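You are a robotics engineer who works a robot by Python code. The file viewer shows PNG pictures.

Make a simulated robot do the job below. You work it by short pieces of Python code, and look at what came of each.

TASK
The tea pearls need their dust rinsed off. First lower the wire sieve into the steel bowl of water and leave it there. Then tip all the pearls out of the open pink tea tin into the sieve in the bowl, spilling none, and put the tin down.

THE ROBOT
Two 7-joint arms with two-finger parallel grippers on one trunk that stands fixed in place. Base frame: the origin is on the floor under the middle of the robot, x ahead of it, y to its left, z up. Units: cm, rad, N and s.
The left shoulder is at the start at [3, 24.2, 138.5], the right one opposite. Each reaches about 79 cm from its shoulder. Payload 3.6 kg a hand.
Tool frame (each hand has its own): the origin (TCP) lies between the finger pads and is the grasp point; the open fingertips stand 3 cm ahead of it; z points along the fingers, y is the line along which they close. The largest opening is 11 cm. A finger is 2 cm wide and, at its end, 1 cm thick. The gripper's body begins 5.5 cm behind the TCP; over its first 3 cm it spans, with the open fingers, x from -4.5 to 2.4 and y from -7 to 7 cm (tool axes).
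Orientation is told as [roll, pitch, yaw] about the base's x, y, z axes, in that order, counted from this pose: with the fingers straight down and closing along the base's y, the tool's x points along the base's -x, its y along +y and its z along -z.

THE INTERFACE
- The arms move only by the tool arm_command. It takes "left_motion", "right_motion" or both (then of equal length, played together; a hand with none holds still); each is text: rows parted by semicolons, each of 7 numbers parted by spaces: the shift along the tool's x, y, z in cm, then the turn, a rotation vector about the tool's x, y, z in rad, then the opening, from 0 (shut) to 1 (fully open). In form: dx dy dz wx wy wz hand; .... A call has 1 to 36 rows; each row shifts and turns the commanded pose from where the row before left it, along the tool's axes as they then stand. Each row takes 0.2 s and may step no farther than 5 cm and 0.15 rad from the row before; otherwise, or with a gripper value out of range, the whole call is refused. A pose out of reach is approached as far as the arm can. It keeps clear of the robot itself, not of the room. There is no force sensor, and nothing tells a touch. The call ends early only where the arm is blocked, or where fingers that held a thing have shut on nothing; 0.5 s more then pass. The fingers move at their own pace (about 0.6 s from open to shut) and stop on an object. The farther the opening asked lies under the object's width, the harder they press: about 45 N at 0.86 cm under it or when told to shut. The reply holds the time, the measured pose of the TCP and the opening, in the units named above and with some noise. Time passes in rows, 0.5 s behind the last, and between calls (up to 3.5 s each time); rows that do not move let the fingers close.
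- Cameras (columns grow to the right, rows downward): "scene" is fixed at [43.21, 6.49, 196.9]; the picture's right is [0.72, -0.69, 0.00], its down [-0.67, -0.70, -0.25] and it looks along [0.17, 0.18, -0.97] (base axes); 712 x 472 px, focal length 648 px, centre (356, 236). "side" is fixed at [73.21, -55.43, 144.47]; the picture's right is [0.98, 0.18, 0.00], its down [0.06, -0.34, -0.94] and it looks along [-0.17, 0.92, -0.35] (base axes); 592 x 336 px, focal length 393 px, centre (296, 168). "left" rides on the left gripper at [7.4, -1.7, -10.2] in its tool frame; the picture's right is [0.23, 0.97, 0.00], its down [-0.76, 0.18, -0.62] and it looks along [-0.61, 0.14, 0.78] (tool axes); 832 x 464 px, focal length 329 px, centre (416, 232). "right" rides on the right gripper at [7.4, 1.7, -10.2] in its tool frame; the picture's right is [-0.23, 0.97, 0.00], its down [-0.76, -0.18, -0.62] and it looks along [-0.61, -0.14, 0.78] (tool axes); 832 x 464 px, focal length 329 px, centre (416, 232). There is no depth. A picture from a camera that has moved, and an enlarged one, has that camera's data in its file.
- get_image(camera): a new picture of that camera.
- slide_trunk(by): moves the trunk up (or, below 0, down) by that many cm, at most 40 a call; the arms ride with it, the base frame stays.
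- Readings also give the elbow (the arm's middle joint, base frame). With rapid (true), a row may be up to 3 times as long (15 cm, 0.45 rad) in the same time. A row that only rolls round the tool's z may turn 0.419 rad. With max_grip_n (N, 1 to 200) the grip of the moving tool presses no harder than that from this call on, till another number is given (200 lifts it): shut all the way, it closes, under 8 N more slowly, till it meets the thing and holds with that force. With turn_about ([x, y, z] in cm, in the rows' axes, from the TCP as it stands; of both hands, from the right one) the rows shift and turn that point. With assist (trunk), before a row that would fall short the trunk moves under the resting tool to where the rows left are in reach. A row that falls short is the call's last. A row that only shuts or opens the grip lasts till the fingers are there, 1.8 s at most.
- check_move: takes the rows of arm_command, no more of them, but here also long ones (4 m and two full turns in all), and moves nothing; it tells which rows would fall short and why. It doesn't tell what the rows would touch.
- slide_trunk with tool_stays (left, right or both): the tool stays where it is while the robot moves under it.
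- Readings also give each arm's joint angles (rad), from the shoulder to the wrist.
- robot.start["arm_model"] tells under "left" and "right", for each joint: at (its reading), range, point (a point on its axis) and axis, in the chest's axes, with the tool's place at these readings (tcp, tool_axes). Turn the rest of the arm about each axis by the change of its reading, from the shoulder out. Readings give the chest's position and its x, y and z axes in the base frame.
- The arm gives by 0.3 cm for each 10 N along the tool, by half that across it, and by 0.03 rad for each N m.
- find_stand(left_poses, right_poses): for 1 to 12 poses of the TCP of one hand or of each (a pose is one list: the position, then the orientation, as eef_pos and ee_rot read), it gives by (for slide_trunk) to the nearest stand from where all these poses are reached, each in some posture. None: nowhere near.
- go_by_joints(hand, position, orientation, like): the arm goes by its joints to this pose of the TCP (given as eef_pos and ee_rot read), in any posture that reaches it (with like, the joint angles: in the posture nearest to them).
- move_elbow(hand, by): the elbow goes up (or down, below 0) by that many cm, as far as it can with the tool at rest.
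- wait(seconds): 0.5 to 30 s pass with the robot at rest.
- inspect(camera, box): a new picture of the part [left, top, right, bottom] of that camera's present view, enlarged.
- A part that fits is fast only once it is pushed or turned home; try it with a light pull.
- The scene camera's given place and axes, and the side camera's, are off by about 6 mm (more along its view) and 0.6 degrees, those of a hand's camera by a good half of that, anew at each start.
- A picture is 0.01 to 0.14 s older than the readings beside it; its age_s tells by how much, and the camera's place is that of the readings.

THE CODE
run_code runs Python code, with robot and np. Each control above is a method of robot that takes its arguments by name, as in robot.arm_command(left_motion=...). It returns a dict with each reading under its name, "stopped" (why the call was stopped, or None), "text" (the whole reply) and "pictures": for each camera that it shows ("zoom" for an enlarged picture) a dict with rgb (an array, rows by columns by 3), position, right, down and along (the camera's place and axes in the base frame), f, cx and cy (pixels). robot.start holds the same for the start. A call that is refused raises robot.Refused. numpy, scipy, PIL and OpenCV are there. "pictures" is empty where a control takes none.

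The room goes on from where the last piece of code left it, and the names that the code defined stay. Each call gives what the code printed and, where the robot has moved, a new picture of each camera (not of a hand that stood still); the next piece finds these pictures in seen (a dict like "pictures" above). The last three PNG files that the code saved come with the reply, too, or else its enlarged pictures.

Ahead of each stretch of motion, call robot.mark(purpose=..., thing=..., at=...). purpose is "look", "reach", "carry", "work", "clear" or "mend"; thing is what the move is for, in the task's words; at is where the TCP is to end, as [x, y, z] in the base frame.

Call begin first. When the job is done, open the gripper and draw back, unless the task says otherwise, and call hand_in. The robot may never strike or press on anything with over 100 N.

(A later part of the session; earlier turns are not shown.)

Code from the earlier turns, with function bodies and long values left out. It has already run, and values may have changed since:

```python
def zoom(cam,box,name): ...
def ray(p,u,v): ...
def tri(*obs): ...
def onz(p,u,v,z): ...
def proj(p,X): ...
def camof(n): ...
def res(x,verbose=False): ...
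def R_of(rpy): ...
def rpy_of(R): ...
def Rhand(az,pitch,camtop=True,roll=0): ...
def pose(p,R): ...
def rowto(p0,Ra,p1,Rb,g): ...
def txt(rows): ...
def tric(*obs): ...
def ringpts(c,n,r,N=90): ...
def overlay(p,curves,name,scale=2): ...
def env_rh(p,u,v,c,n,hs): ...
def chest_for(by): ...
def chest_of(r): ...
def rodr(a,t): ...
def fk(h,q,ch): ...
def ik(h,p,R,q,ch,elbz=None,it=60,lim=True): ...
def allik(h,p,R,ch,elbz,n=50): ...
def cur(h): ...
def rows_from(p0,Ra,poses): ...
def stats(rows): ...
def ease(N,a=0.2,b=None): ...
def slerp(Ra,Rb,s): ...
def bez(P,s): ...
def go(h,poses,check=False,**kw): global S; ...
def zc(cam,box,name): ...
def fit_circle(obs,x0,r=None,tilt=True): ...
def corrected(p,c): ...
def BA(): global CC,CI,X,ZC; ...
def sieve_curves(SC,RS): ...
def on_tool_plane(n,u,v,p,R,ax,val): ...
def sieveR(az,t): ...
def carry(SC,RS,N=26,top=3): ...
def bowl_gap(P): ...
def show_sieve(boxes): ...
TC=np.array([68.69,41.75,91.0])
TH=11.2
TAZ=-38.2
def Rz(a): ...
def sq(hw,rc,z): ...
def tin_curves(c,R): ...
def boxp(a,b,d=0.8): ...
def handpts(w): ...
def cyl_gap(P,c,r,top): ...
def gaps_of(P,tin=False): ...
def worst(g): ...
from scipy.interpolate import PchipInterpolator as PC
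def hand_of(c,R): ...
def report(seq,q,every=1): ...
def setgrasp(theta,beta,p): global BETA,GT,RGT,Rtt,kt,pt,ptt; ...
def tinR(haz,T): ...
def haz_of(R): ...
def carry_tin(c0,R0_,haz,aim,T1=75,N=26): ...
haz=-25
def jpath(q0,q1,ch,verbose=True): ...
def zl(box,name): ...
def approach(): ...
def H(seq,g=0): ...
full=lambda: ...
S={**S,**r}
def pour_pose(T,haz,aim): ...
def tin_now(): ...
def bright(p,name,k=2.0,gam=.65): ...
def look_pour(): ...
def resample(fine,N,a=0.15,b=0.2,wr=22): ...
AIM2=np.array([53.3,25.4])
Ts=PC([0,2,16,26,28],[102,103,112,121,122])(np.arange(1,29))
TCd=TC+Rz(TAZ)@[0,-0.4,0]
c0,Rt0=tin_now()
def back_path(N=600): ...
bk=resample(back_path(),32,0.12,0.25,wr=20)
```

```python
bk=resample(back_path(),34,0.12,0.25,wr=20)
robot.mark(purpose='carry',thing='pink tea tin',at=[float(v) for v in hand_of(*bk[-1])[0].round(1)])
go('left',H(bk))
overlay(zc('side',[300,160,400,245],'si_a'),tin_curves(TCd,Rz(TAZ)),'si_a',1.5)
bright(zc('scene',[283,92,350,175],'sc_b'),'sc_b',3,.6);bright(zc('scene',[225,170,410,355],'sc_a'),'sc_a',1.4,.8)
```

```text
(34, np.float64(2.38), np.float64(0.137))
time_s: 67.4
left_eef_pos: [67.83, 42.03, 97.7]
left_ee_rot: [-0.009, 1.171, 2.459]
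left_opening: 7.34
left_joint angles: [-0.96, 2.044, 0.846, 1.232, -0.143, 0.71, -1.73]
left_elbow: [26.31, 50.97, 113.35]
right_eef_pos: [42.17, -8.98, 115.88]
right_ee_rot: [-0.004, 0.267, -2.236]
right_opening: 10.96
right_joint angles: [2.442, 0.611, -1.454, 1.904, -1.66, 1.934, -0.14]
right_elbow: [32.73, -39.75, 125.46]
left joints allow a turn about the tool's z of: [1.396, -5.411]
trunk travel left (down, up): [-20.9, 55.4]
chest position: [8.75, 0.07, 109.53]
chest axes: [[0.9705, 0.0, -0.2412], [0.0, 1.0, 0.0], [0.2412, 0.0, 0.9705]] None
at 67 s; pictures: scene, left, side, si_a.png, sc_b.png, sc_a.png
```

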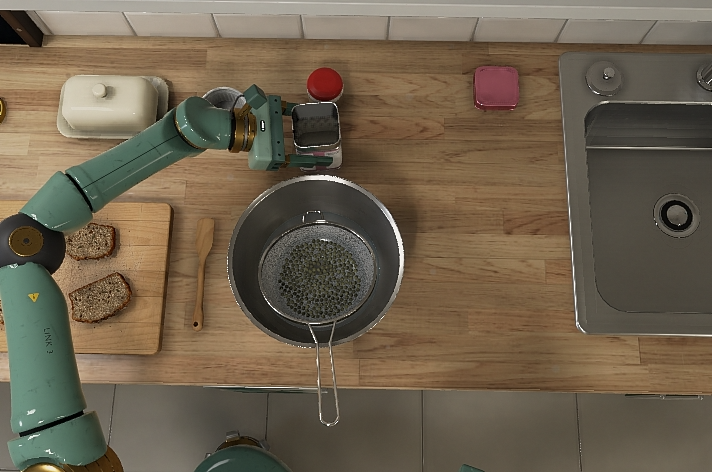

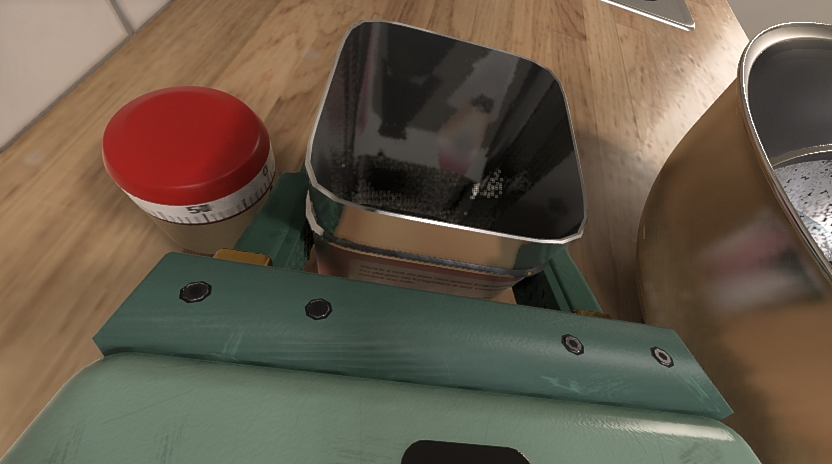

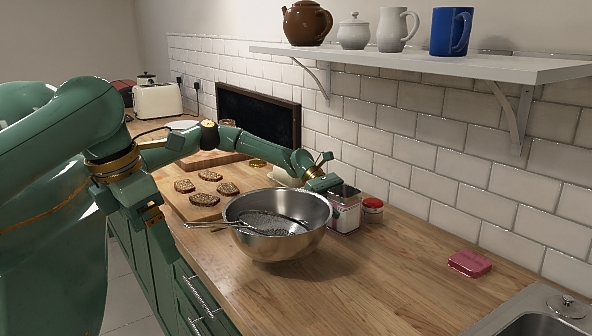

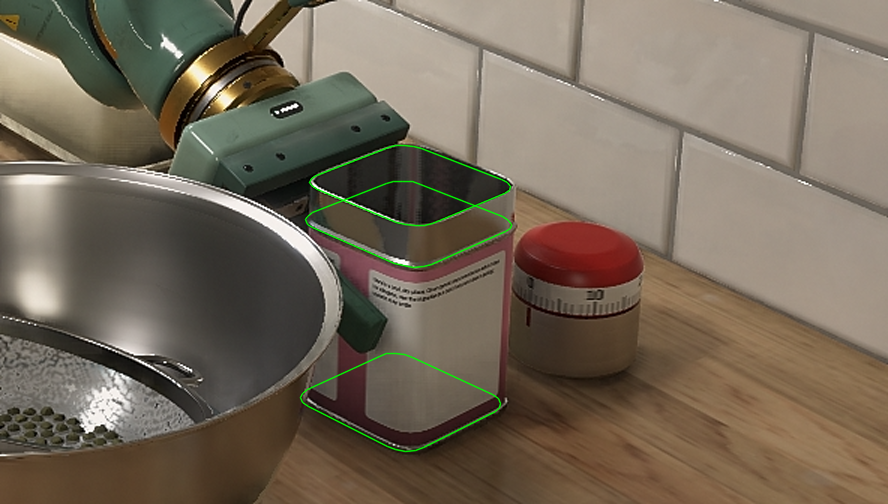

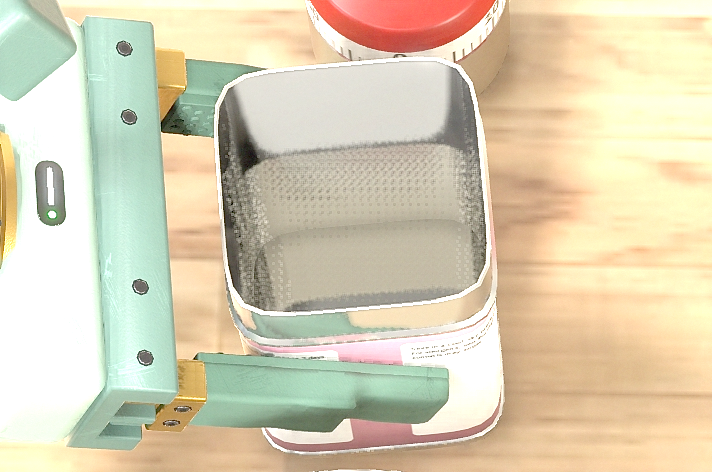

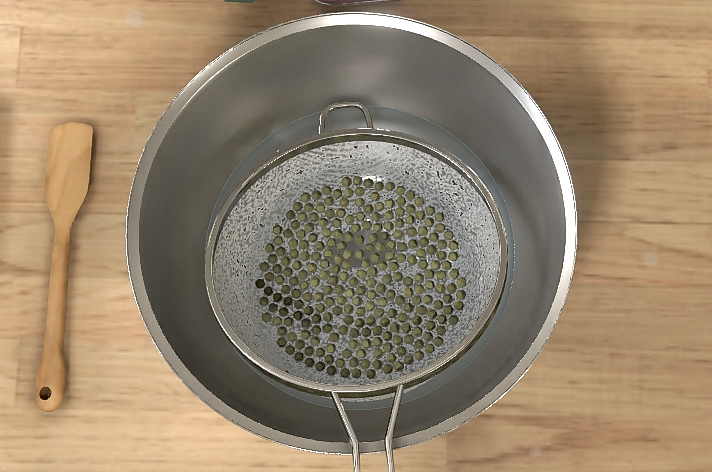

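```python
p0,Ra=cur('left');pe=p0+Rz(TAZ)@[-15,-2,16.5]
robot.mark(purpose='clear',thing='pink tea tin',at=[float(v) for v in pe.round(1)])
path=[(p0,Ra,0.85)]+[(bez([p0,p0+Rz(TAZ)@[-5,0,3.5],p0+Rz(TAZ)@[-10,1,9],pe],s),Ra,0.85+0.15*np.clip((s-.25)/.4,0,1)) for s in ease(12,0.4,0.3)]
print([worst(gaps_of(p+np.vstack(list(handpts(11*g).values()))@R.T)) for p,R,g in path])
go('left',path)
zc('scene',[150,60,480,400],'sc_a');zc('side',[170,160,400,300],'si_a');zl([400,40,832,330],'l_a');
```

```text
['timer 1.5', 'timer 1.5', 'timer 1.6', 'timer 2.0', 'ram 2.9', 'bowl 2.8', 'bowl 3.0', 'bowl 3.3', 'bowl 4.6', 'bowl 6.6', 'bowl 8.3', 'bowl 9.4', 'bowl 9.8']
(13, np.float64(3.14), np.float64(0.0))
time_s: 70.6
left_eef_pos: [54.7, 49.85, 114.04]
left_ee_rot: [-0.013, 1.173, 2.462]
left_opening: 10.77
left_joint angles: [0.017, 1.649, 0.536, 1.443, -1.031, 1.208, -1.204]
left_elbow: [13.88, 55.29, 112.48]
right_eef_pos: [42.17, -8.97, 115.89]
right_ee_rot: [-0.004, 0.267, -2.234]
right_opening: 10.96
right_joint angles: [2.442, 0.611, -1.454, 1.904, -1.658, 1.934, -0.14]
right_elbow: [32.73, -39.75, 125.46]
left joints allow a turn about the tool's z of: [1.745, -5.236]
trunk travel left (down, up): [-20.9, 55.4]
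chest position: [8.75, 0.08, 109.52]
chest axes: [[0.9705, 0.0, -0.2413], [0.0, 1.0, -0.0002], [0.2413, 0.0002, 0.9705]] None
at 71 s; pictures: scene, left, side, sc_a.png, si_a.png, l_a.png
```

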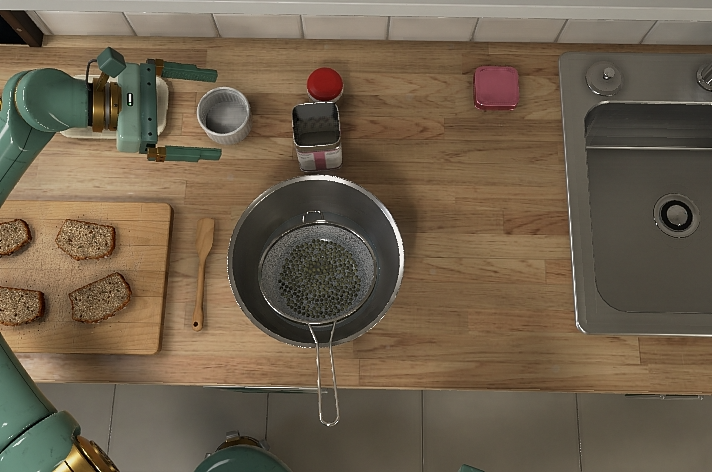

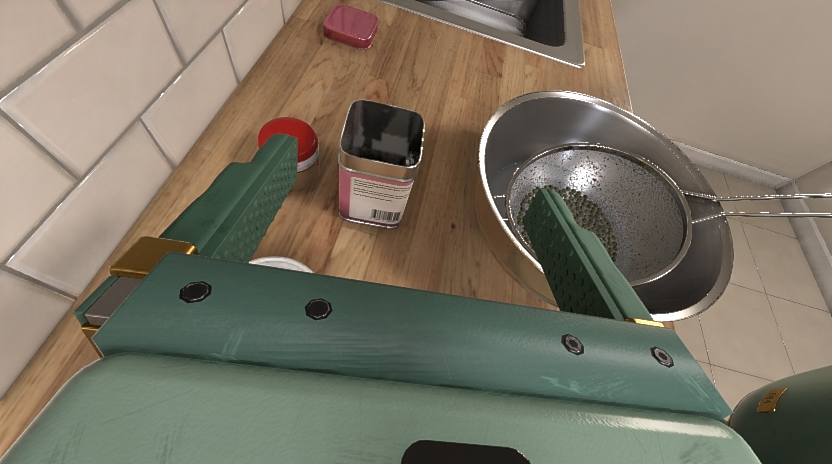

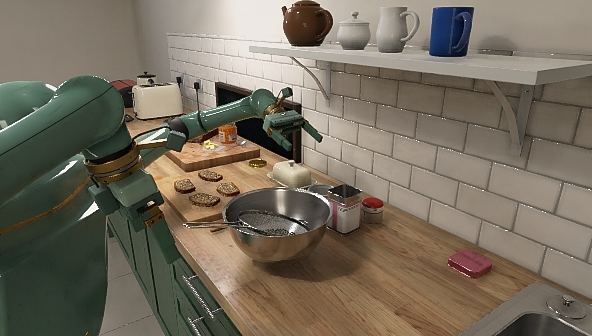

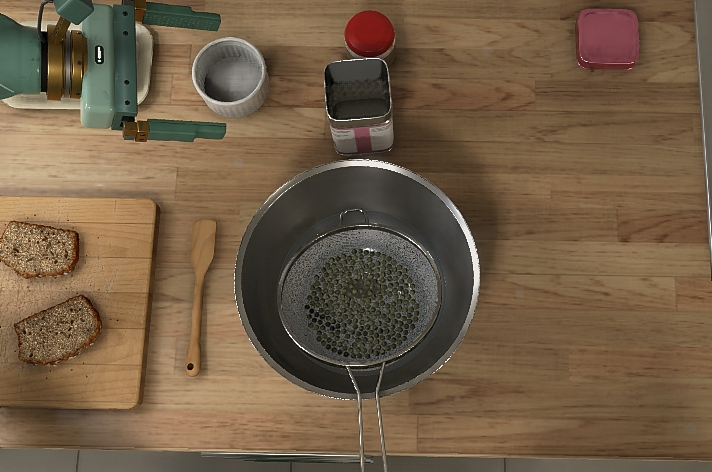

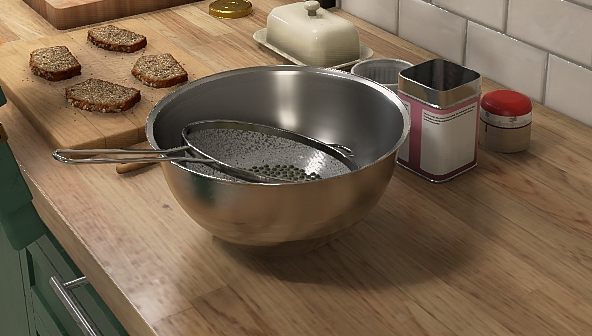

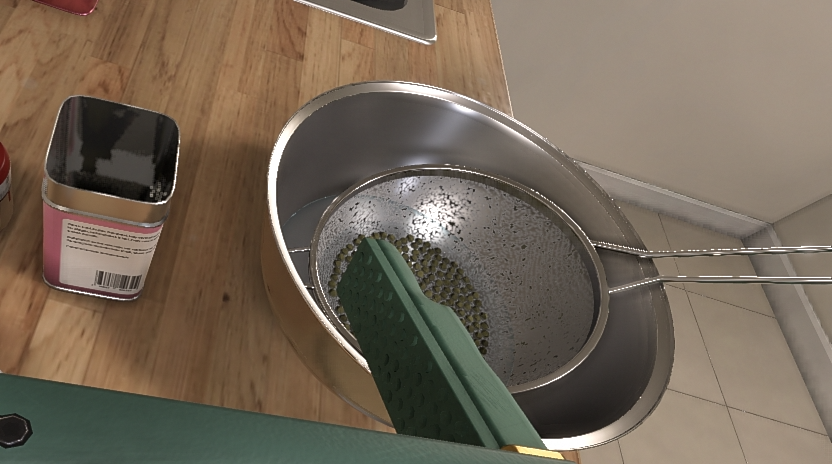

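Request:
hand_in()

```text
Handed in.
```

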